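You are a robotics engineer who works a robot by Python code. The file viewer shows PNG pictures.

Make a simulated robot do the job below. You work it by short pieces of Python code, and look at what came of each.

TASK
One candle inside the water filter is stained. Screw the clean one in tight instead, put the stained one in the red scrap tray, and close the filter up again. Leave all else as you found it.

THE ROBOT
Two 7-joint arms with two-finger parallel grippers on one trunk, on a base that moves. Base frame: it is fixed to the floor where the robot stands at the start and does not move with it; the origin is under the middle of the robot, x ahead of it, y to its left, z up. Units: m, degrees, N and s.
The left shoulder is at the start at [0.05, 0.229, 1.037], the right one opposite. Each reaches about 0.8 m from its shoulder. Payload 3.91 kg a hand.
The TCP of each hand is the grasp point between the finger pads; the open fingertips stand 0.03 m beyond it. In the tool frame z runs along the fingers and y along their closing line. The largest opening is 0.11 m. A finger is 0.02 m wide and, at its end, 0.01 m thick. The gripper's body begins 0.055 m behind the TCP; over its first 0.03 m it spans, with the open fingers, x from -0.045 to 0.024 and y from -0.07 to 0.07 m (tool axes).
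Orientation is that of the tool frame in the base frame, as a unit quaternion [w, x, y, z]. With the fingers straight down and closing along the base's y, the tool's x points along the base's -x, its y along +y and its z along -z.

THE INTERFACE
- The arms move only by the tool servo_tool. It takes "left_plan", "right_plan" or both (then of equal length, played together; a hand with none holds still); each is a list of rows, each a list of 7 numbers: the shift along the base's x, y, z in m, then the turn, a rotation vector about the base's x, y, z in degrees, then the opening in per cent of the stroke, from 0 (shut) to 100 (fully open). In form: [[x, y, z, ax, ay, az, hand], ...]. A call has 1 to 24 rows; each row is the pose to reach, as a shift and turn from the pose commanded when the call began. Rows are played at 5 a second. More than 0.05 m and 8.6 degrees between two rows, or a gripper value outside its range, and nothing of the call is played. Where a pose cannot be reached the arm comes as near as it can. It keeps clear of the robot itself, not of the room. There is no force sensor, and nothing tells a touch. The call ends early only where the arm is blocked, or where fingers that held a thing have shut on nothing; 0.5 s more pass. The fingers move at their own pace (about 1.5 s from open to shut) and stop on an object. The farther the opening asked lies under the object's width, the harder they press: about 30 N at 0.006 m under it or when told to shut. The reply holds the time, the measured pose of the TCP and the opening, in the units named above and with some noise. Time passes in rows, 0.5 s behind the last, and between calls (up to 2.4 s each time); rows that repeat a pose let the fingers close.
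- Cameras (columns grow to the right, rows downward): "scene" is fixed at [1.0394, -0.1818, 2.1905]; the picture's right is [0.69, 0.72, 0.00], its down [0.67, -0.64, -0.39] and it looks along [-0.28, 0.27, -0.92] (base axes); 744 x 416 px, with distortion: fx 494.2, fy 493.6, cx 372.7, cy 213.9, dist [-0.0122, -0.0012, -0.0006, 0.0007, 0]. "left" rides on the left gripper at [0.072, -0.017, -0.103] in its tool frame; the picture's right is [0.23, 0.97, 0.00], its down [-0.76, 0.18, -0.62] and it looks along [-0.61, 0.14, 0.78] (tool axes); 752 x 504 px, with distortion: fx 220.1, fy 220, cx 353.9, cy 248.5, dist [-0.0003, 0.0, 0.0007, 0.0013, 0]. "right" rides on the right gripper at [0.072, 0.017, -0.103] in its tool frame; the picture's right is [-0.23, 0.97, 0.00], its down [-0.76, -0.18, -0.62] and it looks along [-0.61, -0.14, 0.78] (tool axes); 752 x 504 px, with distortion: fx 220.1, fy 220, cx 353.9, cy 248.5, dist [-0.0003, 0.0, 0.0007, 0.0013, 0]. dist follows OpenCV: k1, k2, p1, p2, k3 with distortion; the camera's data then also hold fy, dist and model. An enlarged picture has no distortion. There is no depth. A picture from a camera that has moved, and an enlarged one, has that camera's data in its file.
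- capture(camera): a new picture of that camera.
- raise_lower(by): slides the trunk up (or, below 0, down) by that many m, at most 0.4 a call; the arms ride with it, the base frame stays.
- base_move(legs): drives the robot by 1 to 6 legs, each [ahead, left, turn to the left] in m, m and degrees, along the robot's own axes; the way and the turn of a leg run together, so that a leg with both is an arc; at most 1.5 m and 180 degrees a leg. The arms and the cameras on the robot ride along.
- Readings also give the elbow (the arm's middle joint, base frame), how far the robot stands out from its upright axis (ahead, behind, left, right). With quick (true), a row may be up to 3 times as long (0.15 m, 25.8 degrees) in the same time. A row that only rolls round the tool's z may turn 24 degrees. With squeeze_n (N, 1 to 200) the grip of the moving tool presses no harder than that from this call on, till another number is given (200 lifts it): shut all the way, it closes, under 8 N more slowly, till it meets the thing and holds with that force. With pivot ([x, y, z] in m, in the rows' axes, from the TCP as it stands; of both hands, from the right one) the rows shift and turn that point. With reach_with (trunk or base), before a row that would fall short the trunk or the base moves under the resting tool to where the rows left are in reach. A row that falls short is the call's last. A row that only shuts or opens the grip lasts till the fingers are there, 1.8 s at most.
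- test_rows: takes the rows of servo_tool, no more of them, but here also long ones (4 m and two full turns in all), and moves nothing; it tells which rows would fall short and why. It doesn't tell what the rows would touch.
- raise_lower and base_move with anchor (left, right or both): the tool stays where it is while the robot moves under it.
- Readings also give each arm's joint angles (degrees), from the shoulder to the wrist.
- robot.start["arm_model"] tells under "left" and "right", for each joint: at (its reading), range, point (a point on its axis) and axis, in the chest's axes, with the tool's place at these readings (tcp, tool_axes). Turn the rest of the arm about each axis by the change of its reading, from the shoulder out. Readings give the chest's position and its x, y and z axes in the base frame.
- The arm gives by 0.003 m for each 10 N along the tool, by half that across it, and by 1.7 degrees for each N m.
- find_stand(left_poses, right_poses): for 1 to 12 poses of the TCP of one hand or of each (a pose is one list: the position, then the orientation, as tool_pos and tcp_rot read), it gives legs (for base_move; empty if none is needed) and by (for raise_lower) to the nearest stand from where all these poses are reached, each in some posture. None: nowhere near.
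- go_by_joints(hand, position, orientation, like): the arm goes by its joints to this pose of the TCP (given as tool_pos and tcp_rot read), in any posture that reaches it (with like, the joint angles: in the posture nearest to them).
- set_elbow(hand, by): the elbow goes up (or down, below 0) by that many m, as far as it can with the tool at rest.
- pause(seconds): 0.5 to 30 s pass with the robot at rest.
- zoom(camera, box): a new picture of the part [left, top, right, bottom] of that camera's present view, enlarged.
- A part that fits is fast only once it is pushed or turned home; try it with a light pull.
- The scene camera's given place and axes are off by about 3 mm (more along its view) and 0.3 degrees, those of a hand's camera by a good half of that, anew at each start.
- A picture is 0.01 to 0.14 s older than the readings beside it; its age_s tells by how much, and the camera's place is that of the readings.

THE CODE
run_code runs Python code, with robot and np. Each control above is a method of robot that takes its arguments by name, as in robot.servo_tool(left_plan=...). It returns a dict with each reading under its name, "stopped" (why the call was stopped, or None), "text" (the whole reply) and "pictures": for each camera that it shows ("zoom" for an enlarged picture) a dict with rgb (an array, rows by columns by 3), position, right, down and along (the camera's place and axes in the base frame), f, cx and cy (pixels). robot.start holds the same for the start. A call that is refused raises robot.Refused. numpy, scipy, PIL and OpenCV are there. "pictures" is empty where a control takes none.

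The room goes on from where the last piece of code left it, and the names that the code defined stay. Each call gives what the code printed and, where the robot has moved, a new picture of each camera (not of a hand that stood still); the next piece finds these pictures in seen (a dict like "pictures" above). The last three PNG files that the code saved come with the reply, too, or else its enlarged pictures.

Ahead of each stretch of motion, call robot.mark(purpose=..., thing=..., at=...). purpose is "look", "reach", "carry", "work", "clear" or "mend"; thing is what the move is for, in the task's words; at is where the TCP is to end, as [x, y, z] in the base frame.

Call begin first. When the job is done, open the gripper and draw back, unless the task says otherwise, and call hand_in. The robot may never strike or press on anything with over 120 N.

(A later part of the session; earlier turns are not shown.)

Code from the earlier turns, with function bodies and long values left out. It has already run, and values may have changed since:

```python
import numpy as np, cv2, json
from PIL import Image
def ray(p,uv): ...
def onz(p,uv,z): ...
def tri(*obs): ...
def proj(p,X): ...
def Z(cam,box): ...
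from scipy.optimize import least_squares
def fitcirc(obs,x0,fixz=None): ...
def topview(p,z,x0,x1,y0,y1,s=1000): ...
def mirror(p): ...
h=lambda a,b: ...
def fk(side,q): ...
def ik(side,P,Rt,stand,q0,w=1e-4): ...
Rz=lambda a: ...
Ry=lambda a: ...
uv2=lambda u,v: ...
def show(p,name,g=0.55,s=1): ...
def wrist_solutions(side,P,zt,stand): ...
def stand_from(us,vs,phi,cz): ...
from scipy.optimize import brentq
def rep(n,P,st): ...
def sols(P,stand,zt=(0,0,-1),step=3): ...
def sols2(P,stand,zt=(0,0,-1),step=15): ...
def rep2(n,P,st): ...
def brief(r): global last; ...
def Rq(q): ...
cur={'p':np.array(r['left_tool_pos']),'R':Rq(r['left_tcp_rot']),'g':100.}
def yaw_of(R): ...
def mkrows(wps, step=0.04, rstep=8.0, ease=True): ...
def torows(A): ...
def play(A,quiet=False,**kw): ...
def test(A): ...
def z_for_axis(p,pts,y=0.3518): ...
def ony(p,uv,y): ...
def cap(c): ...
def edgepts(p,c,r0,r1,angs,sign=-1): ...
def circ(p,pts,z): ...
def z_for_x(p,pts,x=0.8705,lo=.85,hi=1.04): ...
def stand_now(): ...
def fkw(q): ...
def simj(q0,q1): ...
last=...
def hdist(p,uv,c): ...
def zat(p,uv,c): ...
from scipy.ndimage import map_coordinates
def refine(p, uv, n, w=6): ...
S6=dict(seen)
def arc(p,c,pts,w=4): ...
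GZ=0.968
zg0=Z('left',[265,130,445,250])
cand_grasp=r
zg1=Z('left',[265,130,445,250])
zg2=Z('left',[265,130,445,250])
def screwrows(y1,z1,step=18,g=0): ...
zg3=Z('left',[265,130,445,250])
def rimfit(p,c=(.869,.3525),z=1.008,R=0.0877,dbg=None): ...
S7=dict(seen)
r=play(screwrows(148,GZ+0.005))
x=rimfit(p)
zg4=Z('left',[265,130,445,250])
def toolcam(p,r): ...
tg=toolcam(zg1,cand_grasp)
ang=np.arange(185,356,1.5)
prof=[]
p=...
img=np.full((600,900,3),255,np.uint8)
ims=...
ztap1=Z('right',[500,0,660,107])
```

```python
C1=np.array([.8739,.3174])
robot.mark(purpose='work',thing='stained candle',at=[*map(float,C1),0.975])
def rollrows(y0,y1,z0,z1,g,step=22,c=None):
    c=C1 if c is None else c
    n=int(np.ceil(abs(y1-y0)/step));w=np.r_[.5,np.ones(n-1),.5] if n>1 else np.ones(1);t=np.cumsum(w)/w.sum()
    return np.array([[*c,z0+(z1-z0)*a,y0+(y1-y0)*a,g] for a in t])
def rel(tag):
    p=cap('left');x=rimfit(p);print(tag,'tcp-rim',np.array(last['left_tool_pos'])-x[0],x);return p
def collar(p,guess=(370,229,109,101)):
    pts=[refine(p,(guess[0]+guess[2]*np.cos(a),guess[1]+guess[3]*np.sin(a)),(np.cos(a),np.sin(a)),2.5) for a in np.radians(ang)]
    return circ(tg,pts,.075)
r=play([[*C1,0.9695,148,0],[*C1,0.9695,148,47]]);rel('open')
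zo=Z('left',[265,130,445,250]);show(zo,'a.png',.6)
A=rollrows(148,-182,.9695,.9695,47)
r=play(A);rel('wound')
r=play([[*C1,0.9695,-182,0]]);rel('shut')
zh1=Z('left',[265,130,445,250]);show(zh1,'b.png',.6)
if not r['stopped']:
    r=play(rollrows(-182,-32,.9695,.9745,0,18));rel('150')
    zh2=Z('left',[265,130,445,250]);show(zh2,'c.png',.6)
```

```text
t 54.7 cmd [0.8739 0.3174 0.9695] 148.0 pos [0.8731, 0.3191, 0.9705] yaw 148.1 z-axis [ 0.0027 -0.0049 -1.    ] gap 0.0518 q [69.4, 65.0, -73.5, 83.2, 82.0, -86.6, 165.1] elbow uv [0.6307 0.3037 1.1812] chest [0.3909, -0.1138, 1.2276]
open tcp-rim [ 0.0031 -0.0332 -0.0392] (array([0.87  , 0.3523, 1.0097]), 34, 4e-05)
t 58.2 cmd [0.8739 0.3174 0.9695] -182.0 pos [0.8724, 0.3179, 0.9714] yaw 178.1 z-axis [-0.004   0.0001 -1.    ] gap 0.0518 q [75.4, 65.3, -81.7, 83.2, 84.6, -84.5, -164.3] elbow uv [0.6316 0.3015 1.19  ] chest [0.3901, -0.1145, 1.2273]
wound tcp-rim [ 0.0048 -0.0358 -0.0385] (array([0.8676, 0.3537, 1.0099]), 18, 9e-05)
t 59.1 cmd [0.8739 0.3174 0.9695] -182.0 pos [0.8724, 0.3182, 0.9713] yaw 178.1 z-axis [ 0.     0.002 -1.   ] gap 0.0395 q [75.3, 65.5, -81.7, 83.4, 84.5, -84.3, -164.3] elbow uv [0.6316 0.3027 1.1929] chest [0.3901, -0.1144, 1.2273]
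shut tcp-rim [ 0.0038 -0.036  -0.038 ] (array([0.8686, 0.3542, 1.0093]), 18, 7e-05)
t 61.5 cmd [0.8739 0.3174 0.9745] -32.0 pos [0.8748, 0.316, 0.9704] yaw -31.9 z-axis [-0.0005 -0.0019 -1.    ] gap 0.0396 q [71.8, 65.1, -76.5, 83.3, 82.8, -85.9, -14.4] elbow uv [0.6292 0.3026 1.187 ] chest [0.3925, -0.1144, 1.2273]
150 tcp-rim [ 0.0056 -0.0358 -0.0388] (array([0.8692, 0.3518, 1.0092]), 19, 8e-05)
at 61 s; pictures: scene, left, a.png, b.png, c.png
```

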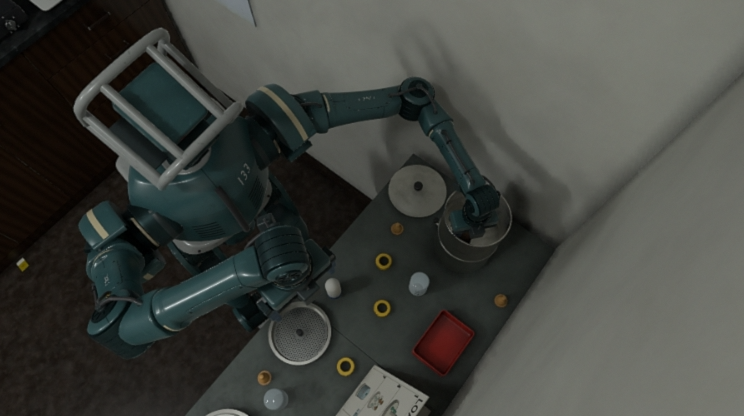

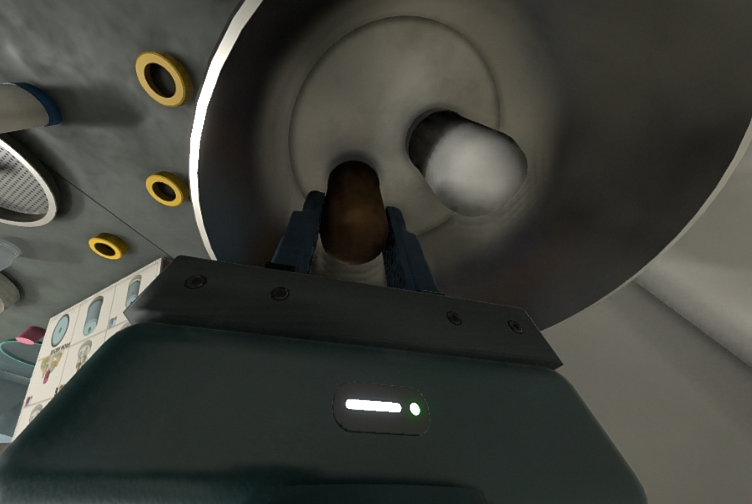

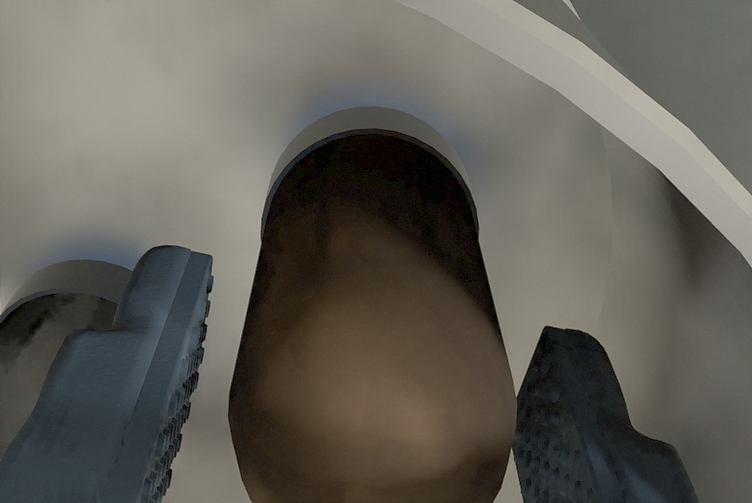

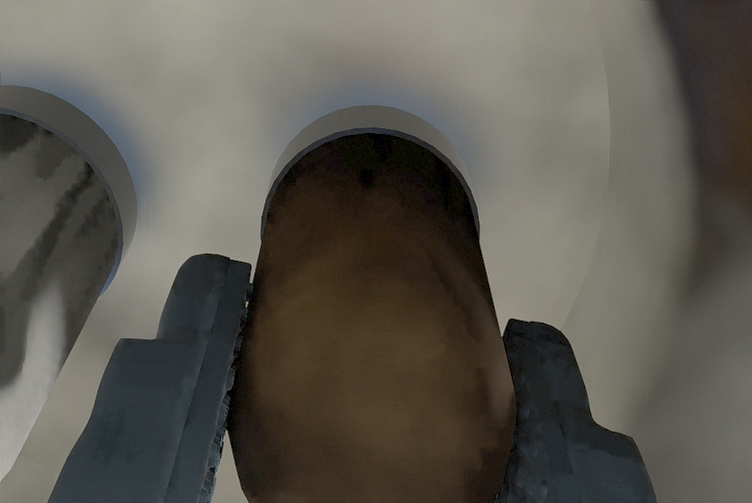

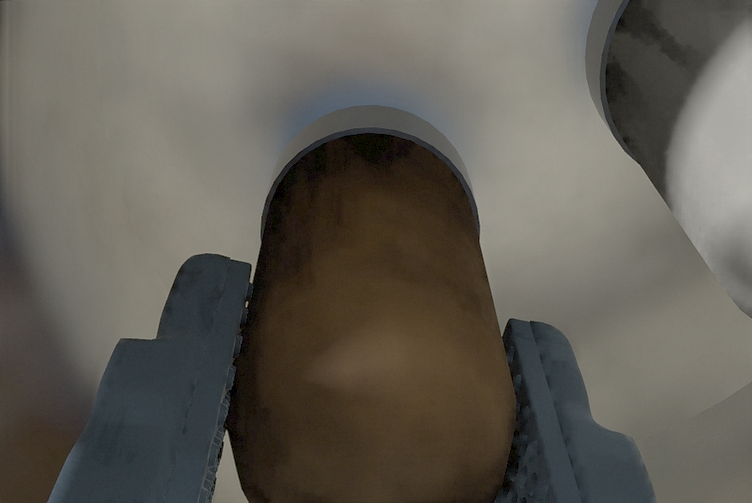

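```python
r=play(rollrows(-32,148,.9745,.9755,0,18));rel('660')
zh3=Z('left',[265,130,445,250]);show(zh3,'c.png',.6)
```

```text
t 64.2 cmd [0.8739 0.3174 0.9755] 148.0 pos [0.8734, 0.3166, 0.9724] yaw 148.3 z-axis [ 0. -0. -1.] gap 0.0396 q [71.2, 65.2, -75.5, 83.5, 82.5, -86.5, 165.8] elbow uv [0.6267 0.3022 1.1862] chest [0.391, -0.1131, 1.2261]
660 tcp-rim [ 0.004  -0.0359 -0.0374] (array([0.8694, 0.3525, 1.0098]), 34, 7e-05)
at 64 s; pictures: scene, left, c.png
```

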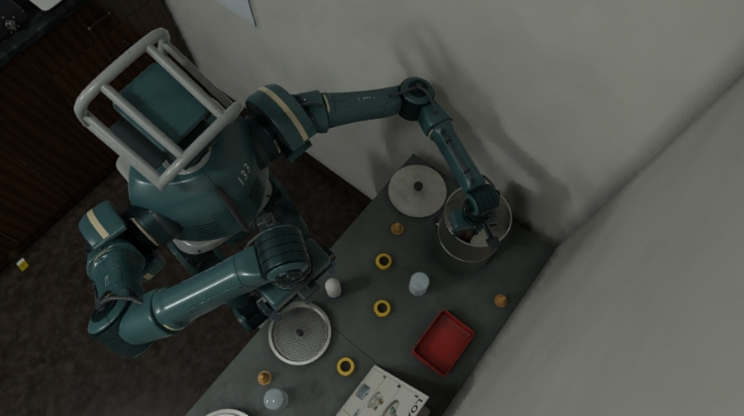

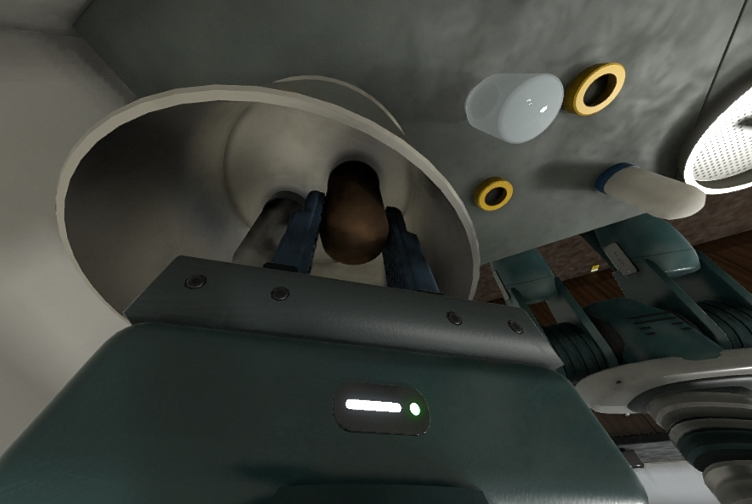

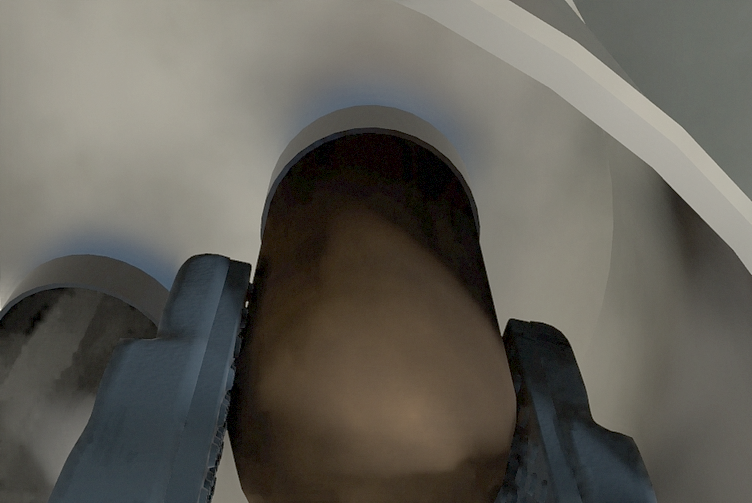

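```python
r=play([[*C1,.9775,148,0],[*C1,.9795,148,0]]);rel('pull')
```

```text
t 64.7 cmd [0.8739 0.3174 0.9795] 148.0 pos [0.8734, 0.3166, 0.9725] yaw 148.2 z-axis [-0.0044 -0.0008 -1.    ] gap 0.0396 q [71.3, 65.2, -75.5, 83.6, 82.5, -86.7, 165.8] elbow uv [0.6267 0.3022 1.1862] chest [0.392, -0.1137, 1.2255]
pull tcp-rim [ 0.0039 -0.035  -0.0365] (array([0.8695, 0.3516, 1.009 ]), 33, 6e-05)
at 65 s; pictures: scene
```

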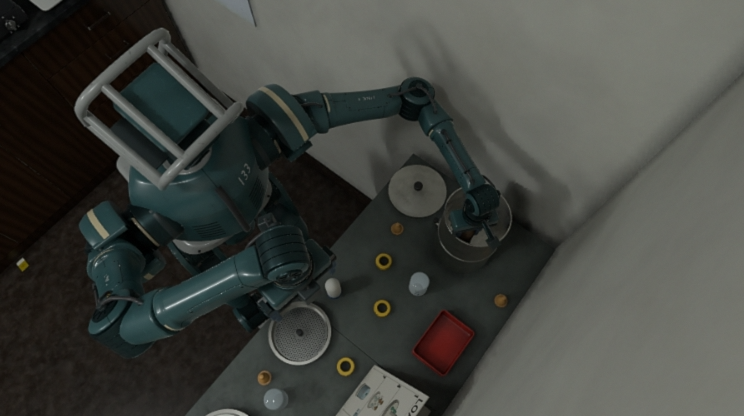

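```python
r=play(np.vstack([[[*C1,0.9715,148,0],[*C1,0.9715,148,47]],rollrows(148,-182,.9715,.971,47),[[*C1,0.971,-182,0]]]));rel('shut')
if not r['stopped']:
    r=play(rollrows(-182,-72,.971,.978,0,18));rel('770')
    zh4=Z('left',[265,130,445,250]);show(zh4,'c.png',.6)
```

```text
t 69.6 cmd [0.8739 0.3174 0.971 ] -182.0 pos [0.8725, 0.3178, 0.9719] yaw 177.9 z-axis [ 0. -0. -1.] gap 0.0397 q [75.4, 65.3, -81.6, 83.2, 84.4, -84.6, -164.4] elbow uv [0.632  0.3024 1.1911] chest [0.3901, -0.1133, 1.2279]
shut tcp-rim [ 0.0033 -0.0378 -0.042 ] (array([0.8692, 0.3556, 1.0139]), 18, 0.00012)
t 71.6 cmd [0.8739 0.3174 0.978 ] -72.0 pos [0.8744, 0.3179, 0.9721] yaw -71.6 z-axis [-0.0035 -0.0049 -1.    ] gap 0.0397 q [73.0, 65.3, -77.9, 83.5, 83.5, -85.9, -54.1] elbow uv [0.629  0.3039 1.1865] chest [0.393, -0.1136, 1.2264]
770 tcp-rim [ 0.0033 -0.0347 -0.04  ] (array([0.8711, 0.3526, 1.0121]), 11, 0.00013)
at 72 s; pictures: scene, left, c.png
```

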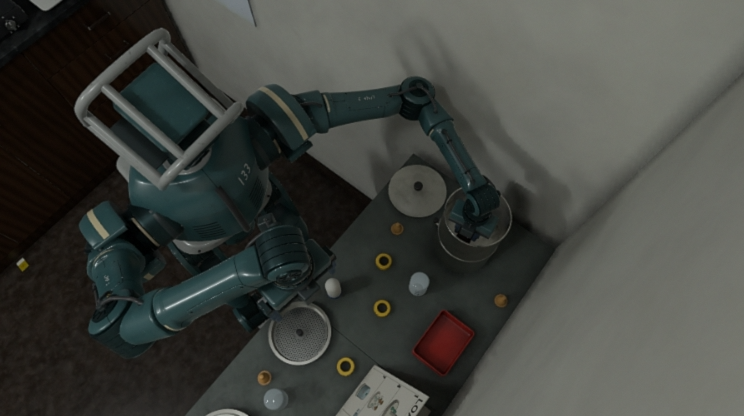

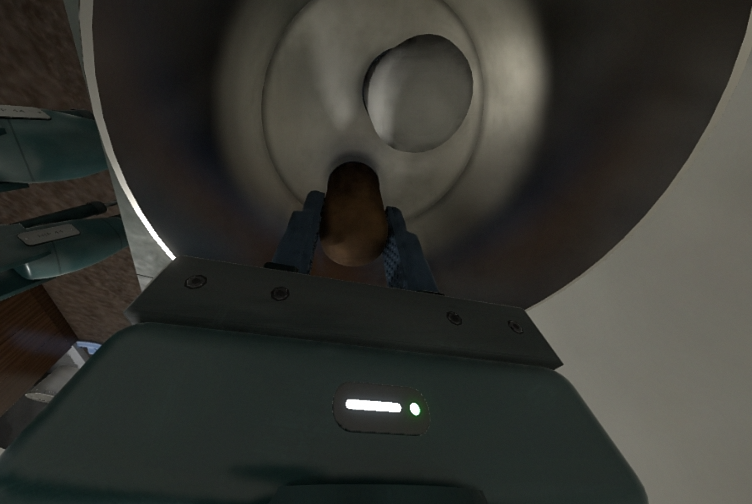

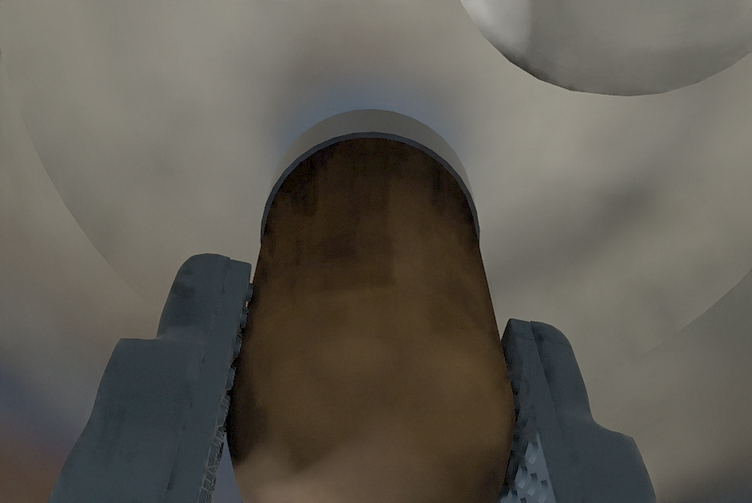

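```python
r=play(rollrows(-72,148,.978,.979,0,20));rel('990')
zh5=Z('left',[265,130,445,250]);show(zh5,'c.png',.6)
ztap1=Z('right',[500,0,660,107]);show(ztap1,'b.png')
```

```text
t 74.5 cmd [0.8739 0.3174 0.979 ] 148.0 pos [0.8735, 0.3176, 0.9735] yaw 148.3 z-axis [ 0.0005  0.0019 -1.    ] gap 0.0397 q [69.5, 64.9, -73.0, 83.6, 81.6, -87.4, 165.7] elbow uv [0.6313 0.3006 1.1813] chest [0.3911, -0.114, 1.2266]
990 tcp-rim [ 0.005  -0.0354 -0.0358] (array([0.8685, 0.353 , 1.0093]), 33, 6e-05)
at 74 s; pictures: scene, left, c.png, b.png
```

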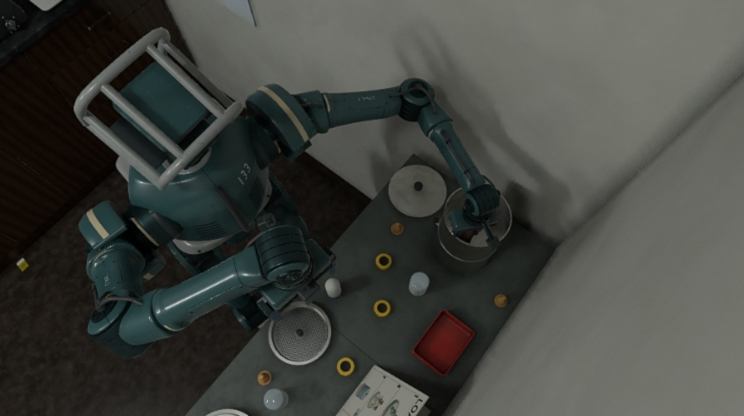

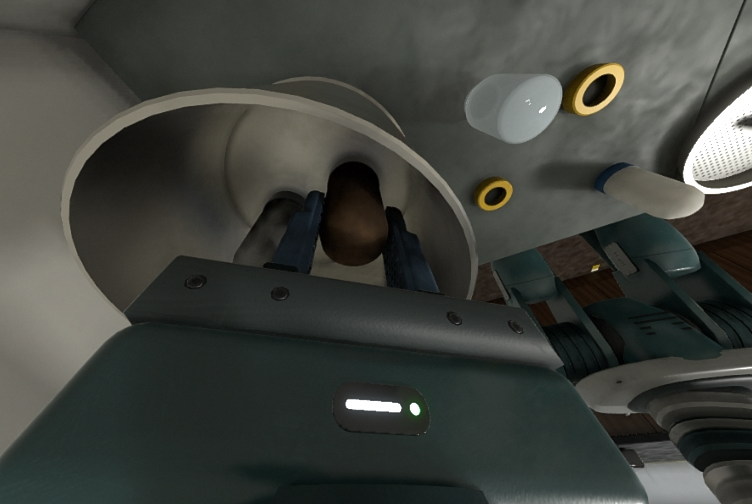

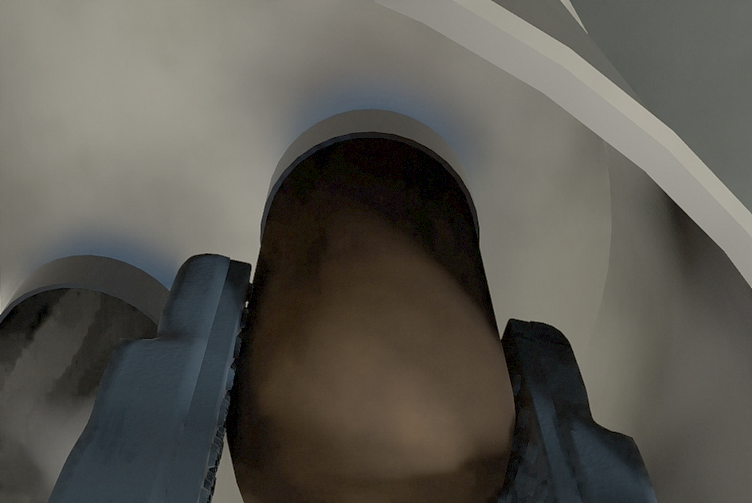

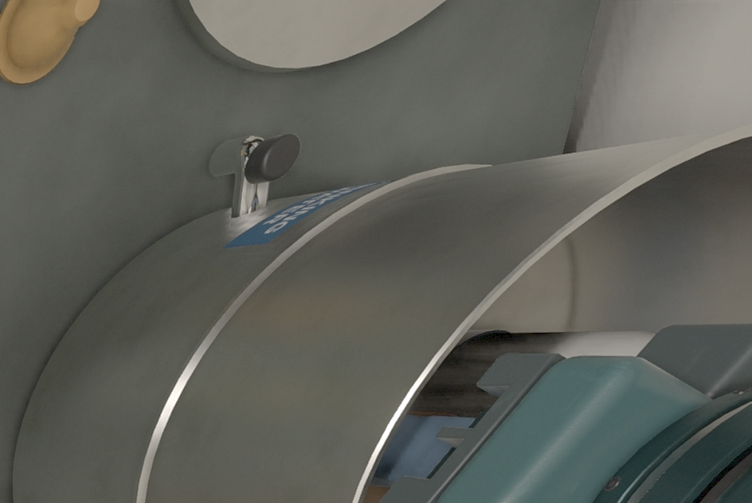

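```python
r=play(np.vstack([[[*C1,0.973,148,0],[*C1,0.973,148,47]],rollrows(148,-182,.973,.973,47),[[*C1,0.973,-182,0]]]));rel('shut');g4=r
zh6=Z('left',[265,130,445,250])
if not r['stopped']:
    r=play(rollrows(-182,-32,.973,.980,0,18));rel('1140')
    zh7=Z('left',[265,130,445,250]);show(zh7,'c.png',.6)
```

```text
t 79.3 cmd [0.8739 0.3174 0.973 ] -182.0 pos [0.8742, 0.3176, 0.9739] yaw 177.8 z-axis [-0.002  0.002 -1.   ] gap 0.0395 q [75.7, 65.3, -81.4, 83.1, 84.5, -85.0, -164.5] elbow uv [0.6301 0.3055 1.1901] chest [0.3917, -0.1145, 1.2255]
shut tcp-rim [ 0.0048 -0.0374 -0.0379] (array([0.8694, 0.355 , 1.0118]), 21, 6e-05)
t 81.8 cmd [0.8739 0.3174 0.98  ] -32.0 pos [0.8745, 0.3173, 0.9809] yaw -32.2 z-axis [ 0.0006  0.0019 -1.    ] gap 0.0394 q [73.2, 65.4, -77.2, 83.4, 83.4, -86.7, -14.7] elbow uv [0.6296 0.3049 1.1906] chest [0.3897, -0.1147, 1.2266]
1140 tcp-rim [ 0.0054 -0.0344 -0.0283] (array([0.8691, 0.3517, 1.0092]), 28, 0.00014)
at 82 s; pictures: scene, left, c.png
```

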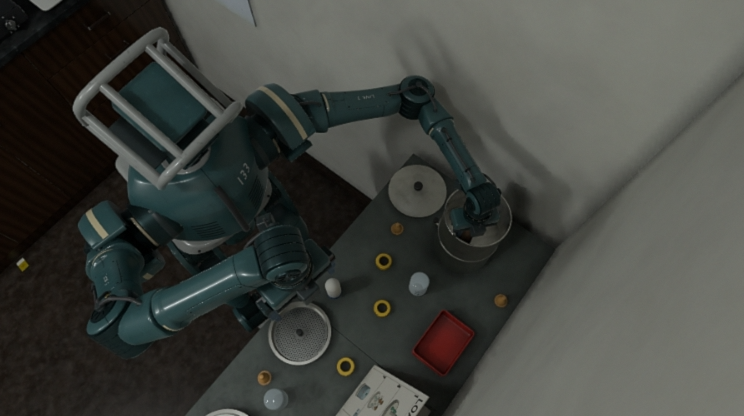

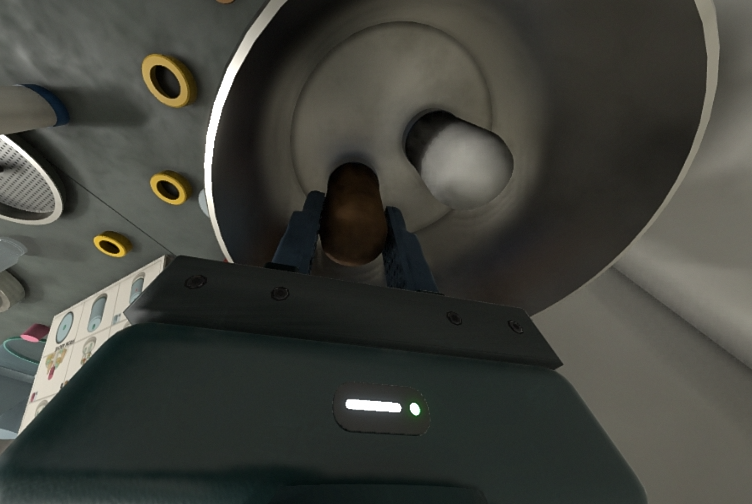

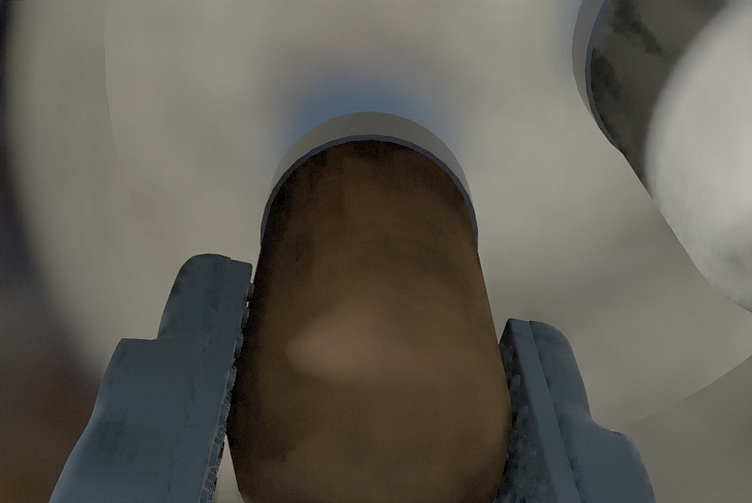

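```python
print(collar(zh7,(370,236,109,101)),collar(zg1),collar(zh5,(371,233,109,101)))
TR=np.array([1.008,0.120])
robot.mark(purpose='carry',thing='stained candle',at=[1.008,0.12,0.845])
r=play([[*C1,z,y,0] for z,y in ((.984,-32),(.992,-32),(1.008,-30),(1.035,-24),(1.07,-17),(1.10,-10),(1.118,-4))])
zst=Z('left',[280,100,430,200]);show(zst,'a.png',.7);zst_r=r;pst=cap('left');print(rimfit(pst))
A=mkrows([([.93,.235,1.125],15,0),([.995,.14,1.09],30,0),([*TR,1.02],40,0),([*TR,.87],45,0)]);print(len(A))
test(np.vstack([A,[*TR,.843,45,0]]))
```

```text
[-0.0018 -0.0007  0.075   0.022   0.    ] [-0.0006 -0.001   0.075   0.022   0.    ] [-0.0015 -0.0006  0.075   0.0221  0.    ]
!! clock: 83.1
left_tool_pos: [0.8723, 0.3169, 1.0625]
left_tcp_rot: [0.004, 0.167, 0.986, 0.002]
left_finger_gap: 0.0
left_joint angles: [83.0, 66.1, -75.7, 84.7, 86.3, -97.3, -1.2]
left_elbow: [0.5844, 0.3885, 1.2143]
right_tool_pos: [0.8066, -0.1296, 1.3721]
right_tcp_rot: [0.0, 0.0, 1.0, 0.0]
right_finger_gap: 0.11
right_joint angles: [129.2, 7.5, -84.2, 63.1, -57.4, 115.2, -114.8]
right_elbow: [0.6792, -0.362, 1.4239]
left joints allow a turn about the tool's z of: [170.0, -170.0]
trunk travel left (down, up): [-0.446, 0.057]
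robot x, y, heading: [0.391, -0.1136, 0.0]
stands out: [0.53, 0.295, 0.564, 0.315]
chest position: [0.3909, -0.1149, 1.2263]
chest axes: [[1.0, 0.0014, 0.0002], [-0.0014, 1.0, 0.0002], [-0.0002, -0.0002, 1.0]]
stopped in row 5 (left hand): the held thing left the tool; the commanded pose is now the measured one
(array([0.8694, 0.3517, 1.0084]), 53, 0.00026)
14
every row is in reach
at 83 s; pictures: scene, left, a.png
```

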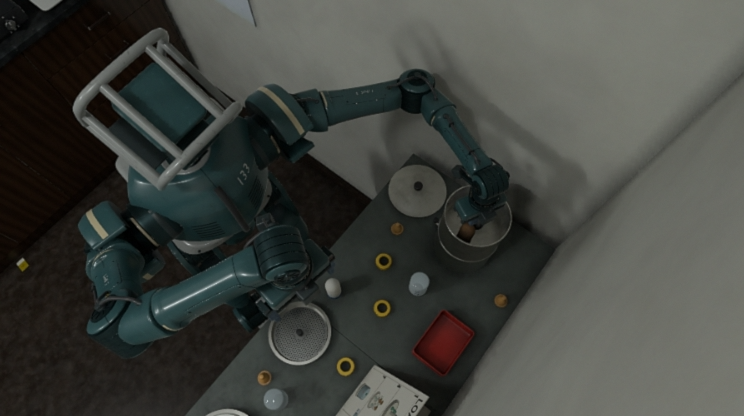

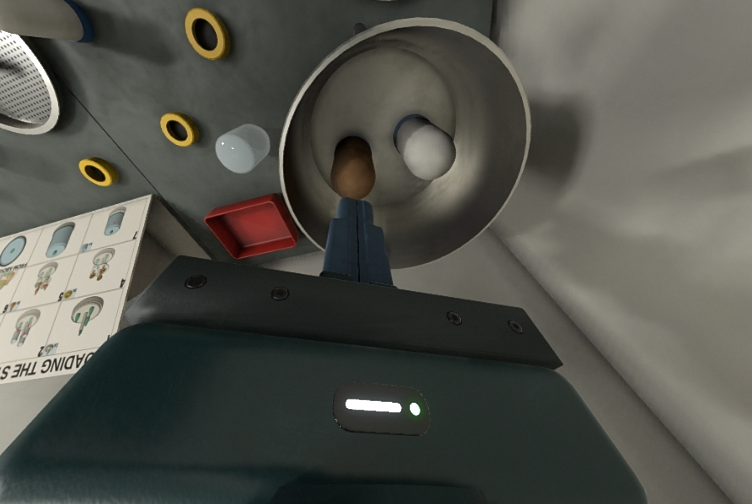

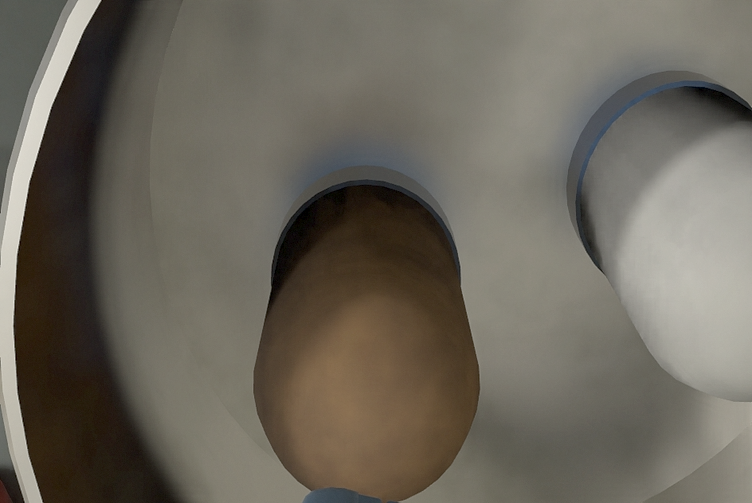

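```python
S9=dict(seen)
def z_for_r(p,pts,R,lo=.8,hi=1.0): return circ(p,pts,brentq(lambda z:circ(p,pts,z)[3]-R,lo,hi))
pts=[refine(zst,(367+95*np.cos(a),274+94*np.sin(a)),(np.cos(a),np.sin(a)),2.5) for a in np.radians(np.arange(185,356,5))]
print('stained collar',z_for_r(zst,pts,.022),z_for_x(zst,pts,.8733))
pw=arc(zst,(680,190),[(577,205),(583,165),(603,127),(640,95),(690,81),(725,89)],2.5);print('white collar',z_for_r(zst,pw,.022))
zz=Z('right',[540,15,720,150]);show(zz,'b.png')
zz=Z('scene',[435,178,525,252]);show(zz,'c.png')
zz=Z('left',[290,120,416,204]);show(zz,'a.png',.6)
```

```text
stained collar [0.8759 0.3164 0.899  0.022  0.    ] [0.8733 0.3167 0.908  0.0213 0.    ]
white collar [0.8653 0.3873 0.8937 0.022  0.    ]
at 83 s; pictures: b.png, c.png, a.png
```

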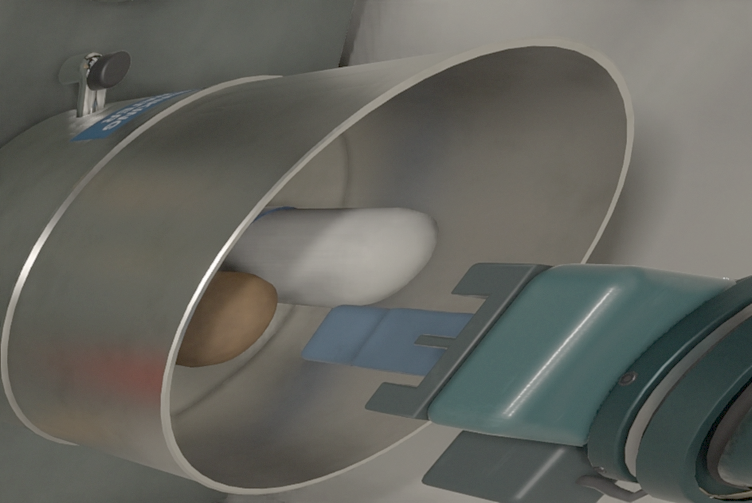

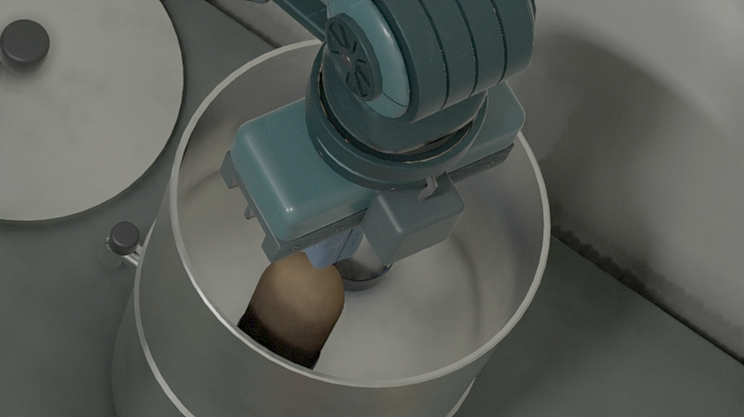

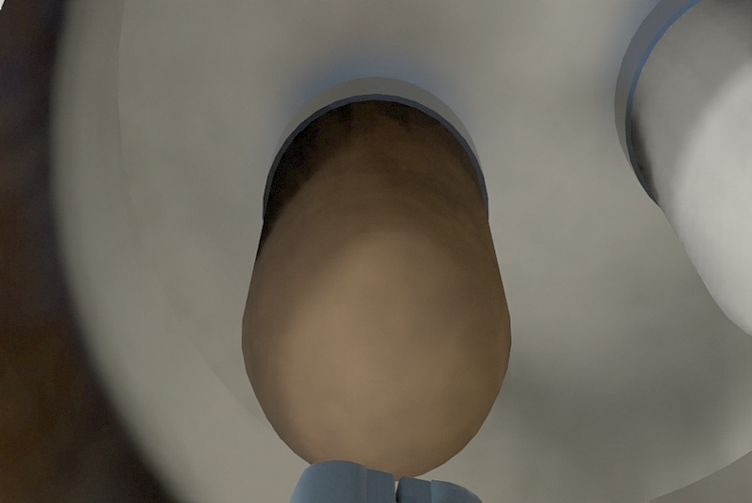

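```python
C1=np.array([.8742,.3176])
robot.mark(purpose='mend',thing='stained candle',at=[*map(float,C1),0.972])
y0=cur['yaw']
A=[[*C1,1.058,y0-4,12],[*C1,1.05,y0-12,26],[*C1,1.042,y0-20,40],[*C1,1.036,y0-28,48],[*C1,1.031,y0-36,48],[*C1,1.026,y0-44,48],[*C1,1.018,y0-52,48],[*C1,1.004,y0-60,48],[*C1,.989,y0-66,48],[*C1,.977,-89,48],[*C1,.972,-90,48]]
r=play(A);zi0=Z('left',[265,130,445,250]);show(zi0,'a.png',.6)
if not r['stopped']:
    r=play([[*C1,.972,-90,0]],squeeze_n=45);g5=r
    zi1=Z('left',[265,130,445,250]);show(zi1,'b.png',.6)
def collar2(p):
    best=None
    g=cv2.GaussianBlur(((p['rgb']/255.)**.6).astype(np.float32).mean(2),(0,0),1)
    col=g[90:190,362:378].mean(1);top=90+np.argmin(np.gradient(col))
    out=[]
    for dy in (-5,-3,0):
        for dx in (-3,0,3):
            c=collar(p,(370+dx,top+dy+101,109,101));out.append(c)
    out=np.array(out);out=out[out[:,4]<max(6e-5,out[:,4].min()*1.2)];c=out[np.argmax(out[:,3])]
    k=.022/c[3];o=tg['position'];return o+(c[:3]-o)*k,round(c[4],5)
print('first grip',collar2(zg1),cand_grasp['left_tool_pos']);print('990',collar2(zh6),g4['left_tool_pos']);print('1140',collar2(zh7));print('now',collar2(zi1),r['left_tool_pos'])
show(zh6,'c.png',.6)
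```

```text
t 85.7 cmd [0.8742 0.3176 0.972 ] -90.0 pos [0.877, 0.3177, 0.9715] yaw -90.0 z-axis [-0.0057  0.0028 -1.    ] gap 0.0532 q [75.3, 64.7, -81.1, 82.3, 84.3, -85.2, -72.7] elbow uv [0.6306 0.3031 1.1875] chest [0.3906, -0.1149, 1.2246]
t 86.8 cmd [0.8742 0.3176 0.972 ] -90.0 pos [0.8742, 0.318, 0.971] yaw -90.0 z-axis [-0.0057  0.0028 -1.    ] gap 0.0395 q [75.1, 65.0, -81.0, 82.6, 84.5, -85.1, -72.7] elbow uv [0.6308 0.3023 1.1902] chest [0.3901, -0.1149, 1.2246]
first grip (array([-0.0007, -0.001 ,  0.0752]), np.float64(3e-05)) [0.8731, 0.3177, 0.97]
990 (array([-0.0019, -0.0006,  0.0753]), np.float64(3e-05)) [0.8742, 0.3176, 0.9739]
1140 (array([-0.0019, -0.0006,  0.0752]), np.float64(3e-05))
now (array([-0.0019, -0.0004,  0.0716]), np.float64(3e-05)) [0.8742, 0.318, 0.971]
at 87 s; pictures: scene, left, a.png, b.png, c.png
```

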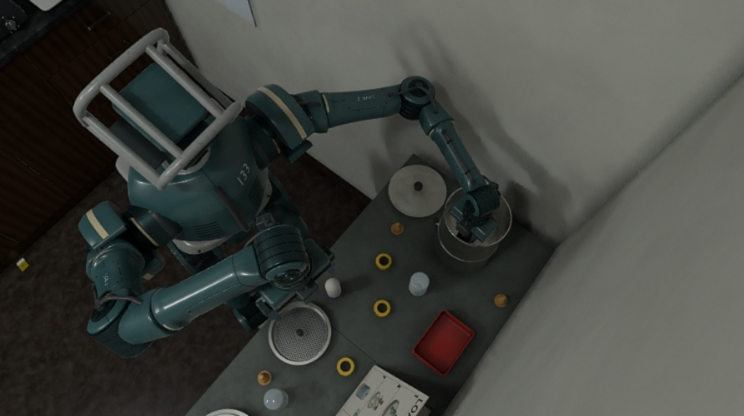

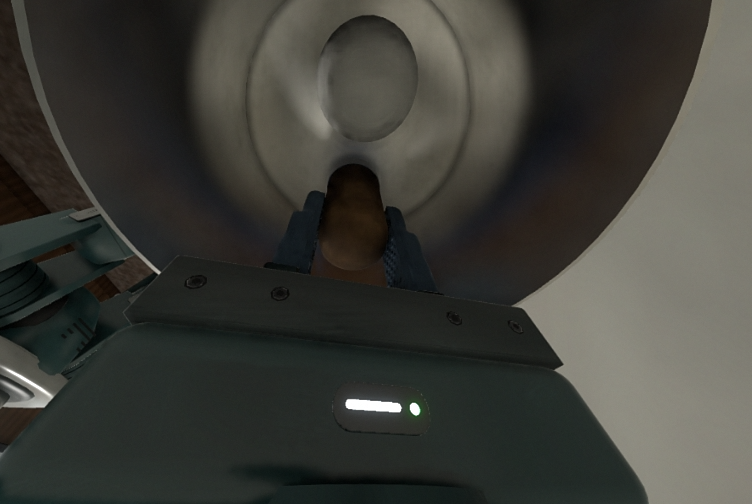

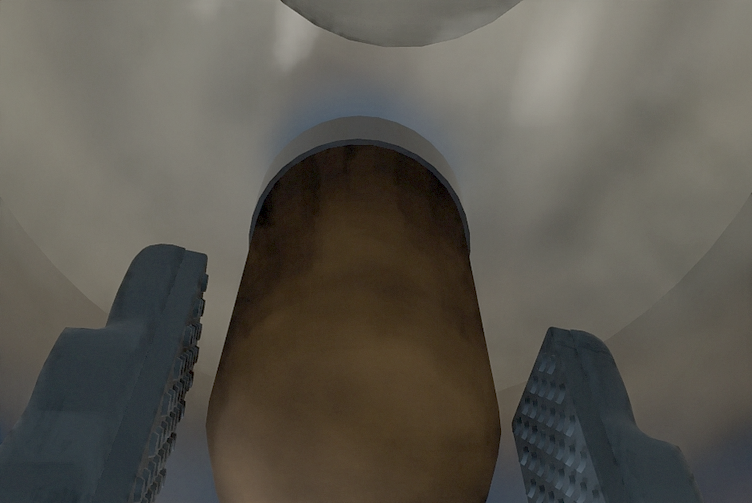

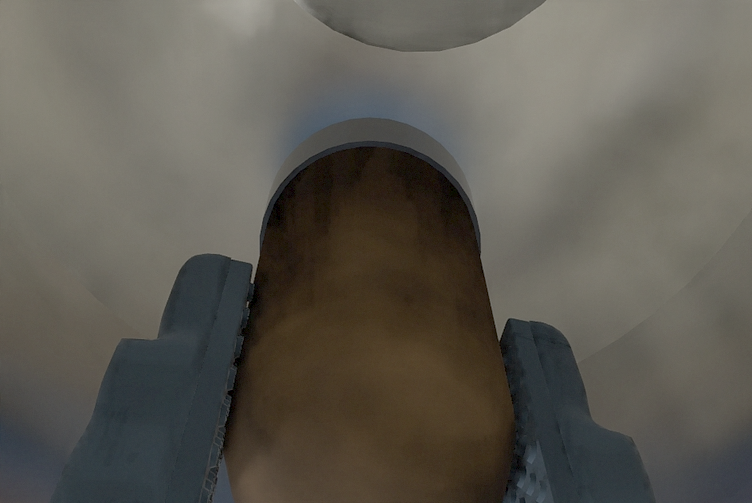

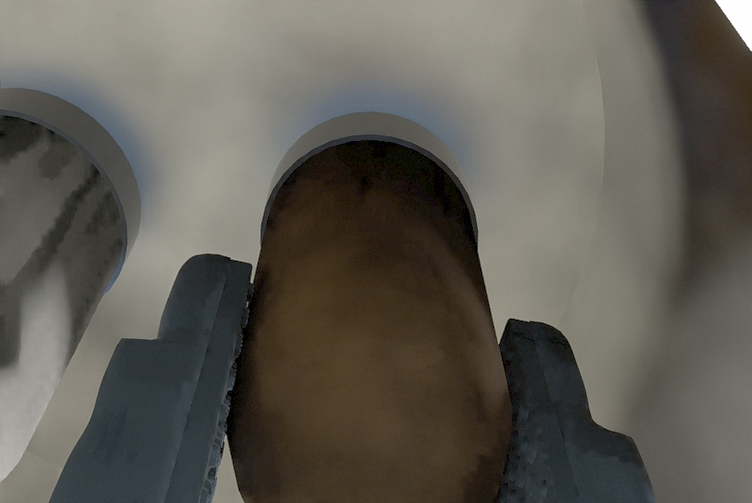

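```python
robot.mark(purpose='work',thing='stained candle',at=[*map(float,C1),0.99])
def inhand(tag,save=None):
    p=Z('left',[265,130,445,250]);c=collar2(p);print(tag,'collar in hand',c,'collar z %.4f'%(last['left_tool_pos'][2]-c[0][2]))
    if save: show(p,save,.6)
    return p,c[0]
r=play(rollrows(-90,0,.972,.978,0,15));p,c=inhand('6mm','a.png')
if r['left_tool_pos'][2]>0.9755 and c[2]<0.0728:
    r=play(rollrows(0,40,.978,.985,0,10));p,c=inhand('13mm','b.png')
```

```text
t 88.8 cmd [0.8742 0.3176 0.978 ] 0.0 pos [0.8752, 0.3176, 0.9778] yaw -0.0 z-axis [-0.004  0.    -1.   ] gap 0.0402 q [73.9, 65.1, -78.2, 82.9, 83.8, -86.6, 17.3] elbow uv [0.6347 0.3017 1.1887] chest [0.3906, -0.1148, 1.2248]
6mm collar in hand (array([-0.0039, -0.0007,  0.0752]), np.float64(3e-05)) collar z 0.9026
at 89 s; pictures: scene, left, a.png
```

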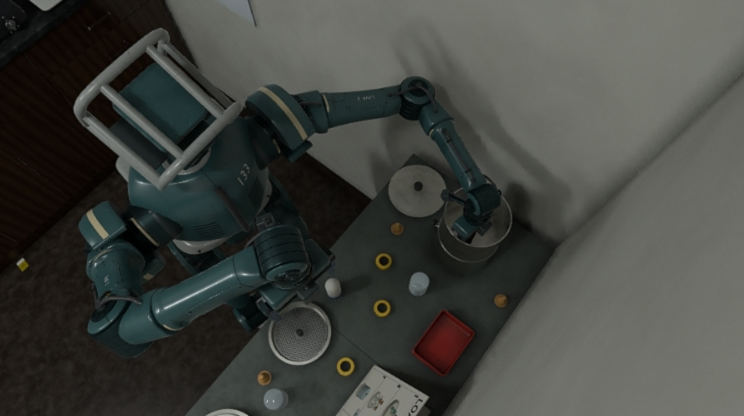

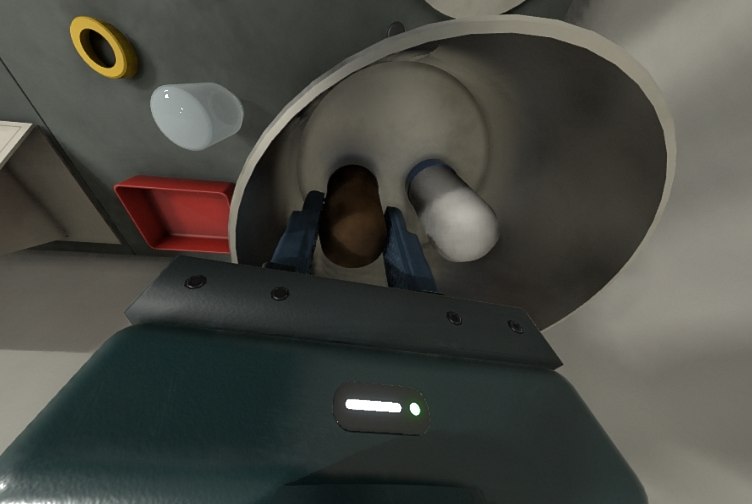

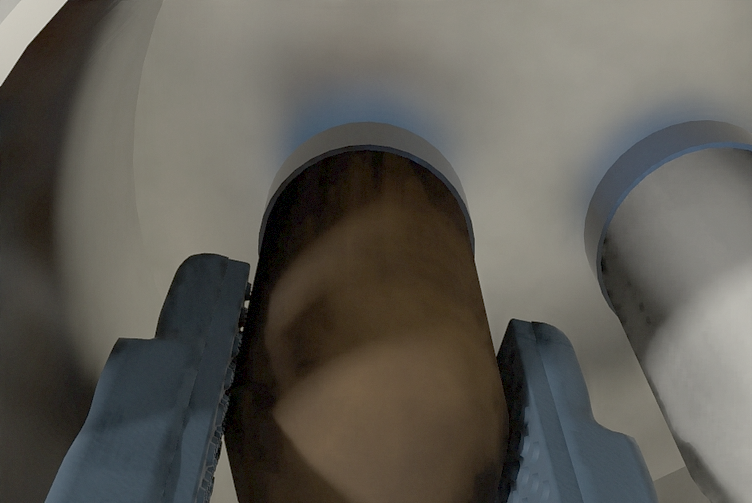

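```python
p_prev=p
rr=robot.capture(camera='left');print({k:v for k,v in rr.items() if k not in ('pictures',)})
p,c=inhand('again','a.png')
zz=Z('left',[270,170,440,283]);show(zz,'b.png',.5)
zz=Z('right',[560,70,660,137]);show(zz,'c.png',.5)
```

```text
{'stopped': None, 'text': 'taken', 'taken': ''}
again collar in hand (array([-0.0039, -0.0007,  0.0752]), np.float64(3e-05)) collar z 0.9026
at 89 s; pictures: a.png, b.png, c.png
```

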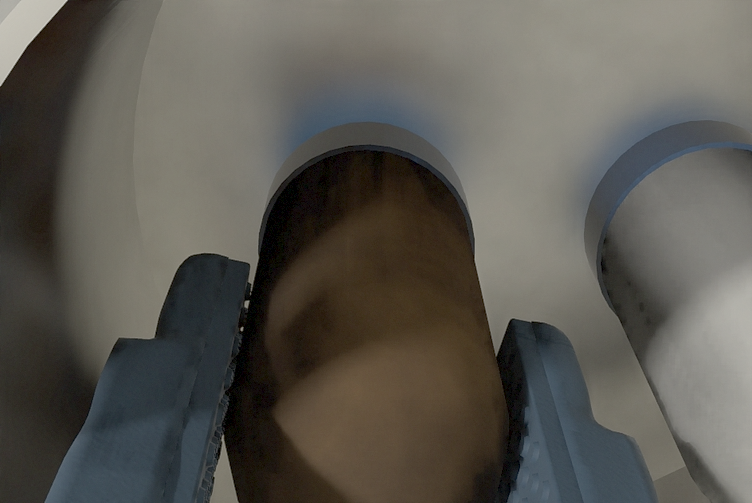

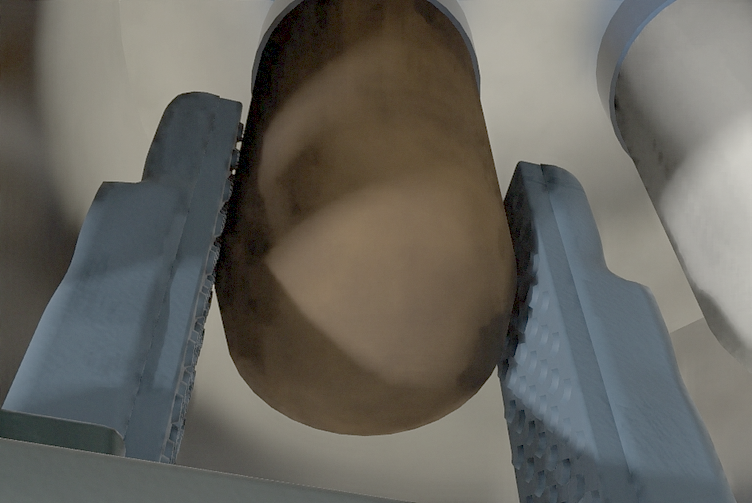

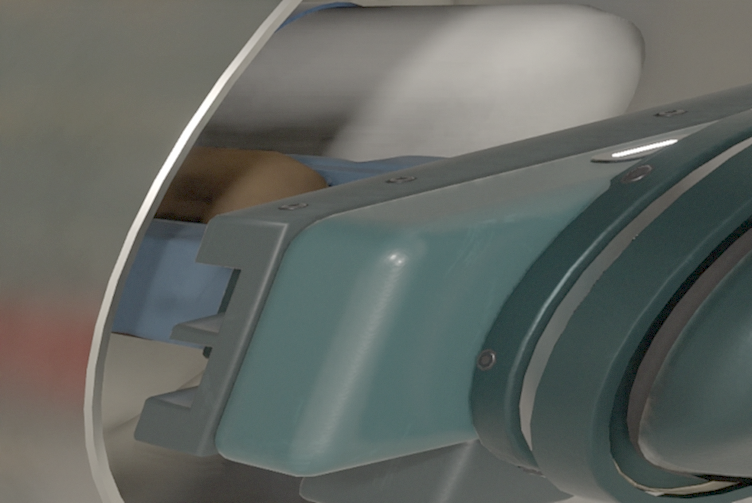

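```python
try:
    r=play([[*C1,z,y,0] for z,y in ((.980,12),(.985,28),(.990,44),(.993,56))])
except robot.Refused as e:
    print('refused',e)
    r=play([[*C1,z,y,0] for z,y in ((.980,8),(.985,16.4),(.990,24.8),(.993,33))])
p,c=inhand('lift','a.png');rel('lift')
```

```text
refused row 1 steps farther than a row can; nothing moved
t 90.0 cmd [0.8742 0.3176 0.993 ] 33.0 pos [0.8757, 0.3187, 0.9938] yaw 33.4 z-axis [-0.0033 -0.0031 -1.    ] gap 0.0402 q [74.0, 65.2, -75.4, 83.1, 83.6, -89.3, 50.3] elbow uv [0.6325 0.3027 1.1875] chest [0.3906, -0.1147, 1.2248]
lift collar in hand (array([-0.0037, -0.0007,  0.0746]), np.float64(0.00013)) collar z 0.9192
lift tcp-rim [ 0.0058 -0.0335 -0.0153] (array([0.8699, 0.3522, 1.0091]), 30, 7e-05)
at 90 s; pictures: scene, left, a.png
```

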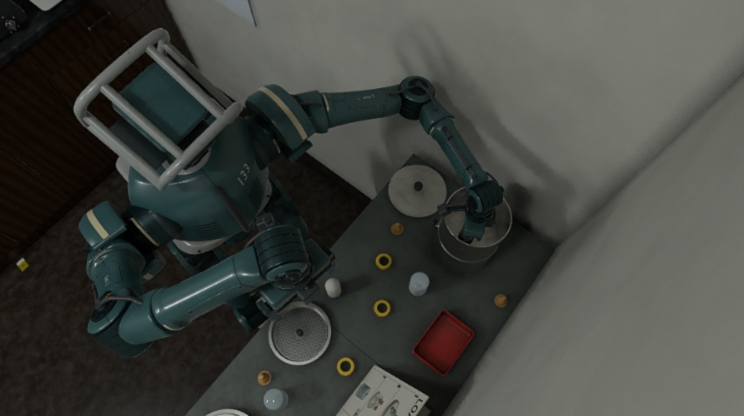

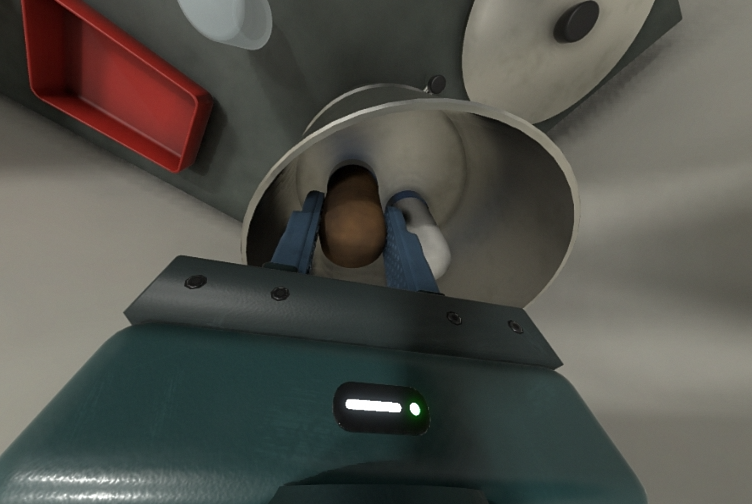

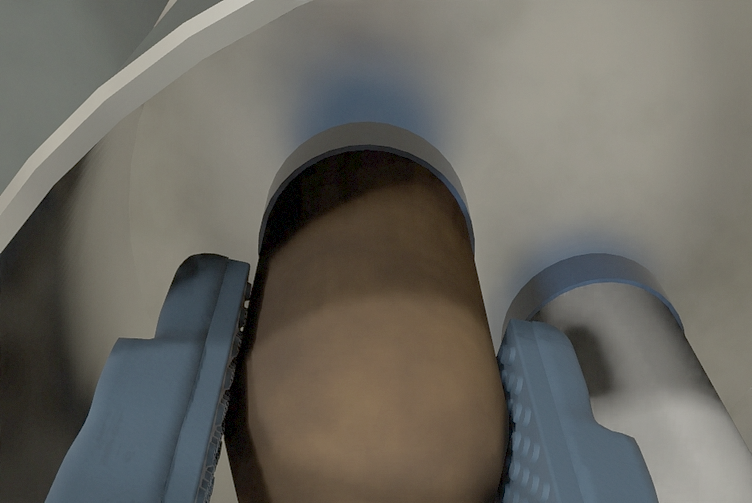

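```python
robot.mark(purpose='carry',thing='stained candle',at=[1.008,0.12,0.848])
r=play([[*C1,z,y,0] for z,y in ((.998,38),(1.007,44),(1.022,49),(1.045,53),(1.075,56),(1.103,58),(1.120,60))])
if not r['stopped']:
    p,c=inhand('up')
    zst=Z('left',[280,90,430,190]);show(zst,'a.png',.7);zst_r=r;pst=rel('up')
    A=mkrows([([.93,.235,1.127],60,0),([.995,.14,1.09],60,0),([*TR,1.02],60,0),([*TR,.885],60,0)]);print(len(A))
    test(np.vstack([A,[*TR,.845,60,0]]))
    zz=Z('right',[560,30,752,158]);show(zz,'b.png')
```

```text
t 91.8 cmd [0.8742 0.3176 1.12  ] 60.0 pos [0.8738, 0.3185, 1.1204] yaw 60.2 z-axis [ 0.0003 -0.0045 -1.    ] gap 0.0402 q [87.9, 63.9, -71.4, 81.9, 86.9, -106.3, 77.4] elbow uv [0.6398 0.2965 1.2264] chest [0.3905, -0.1148, 1.2246]
up collar in hand (array([-0.0038, -0.0008,  0.0751]), np.float64(3e-05)) collar z 1.0453
up tcp-rim [ 0.0015 -0.0323  0.1134] (array([0.8723, 0.3508, 1.007 ]), 41, 0.00012)
12
every row is in reach
at 92 s; pictures: scene, left, a.png, b.png
```

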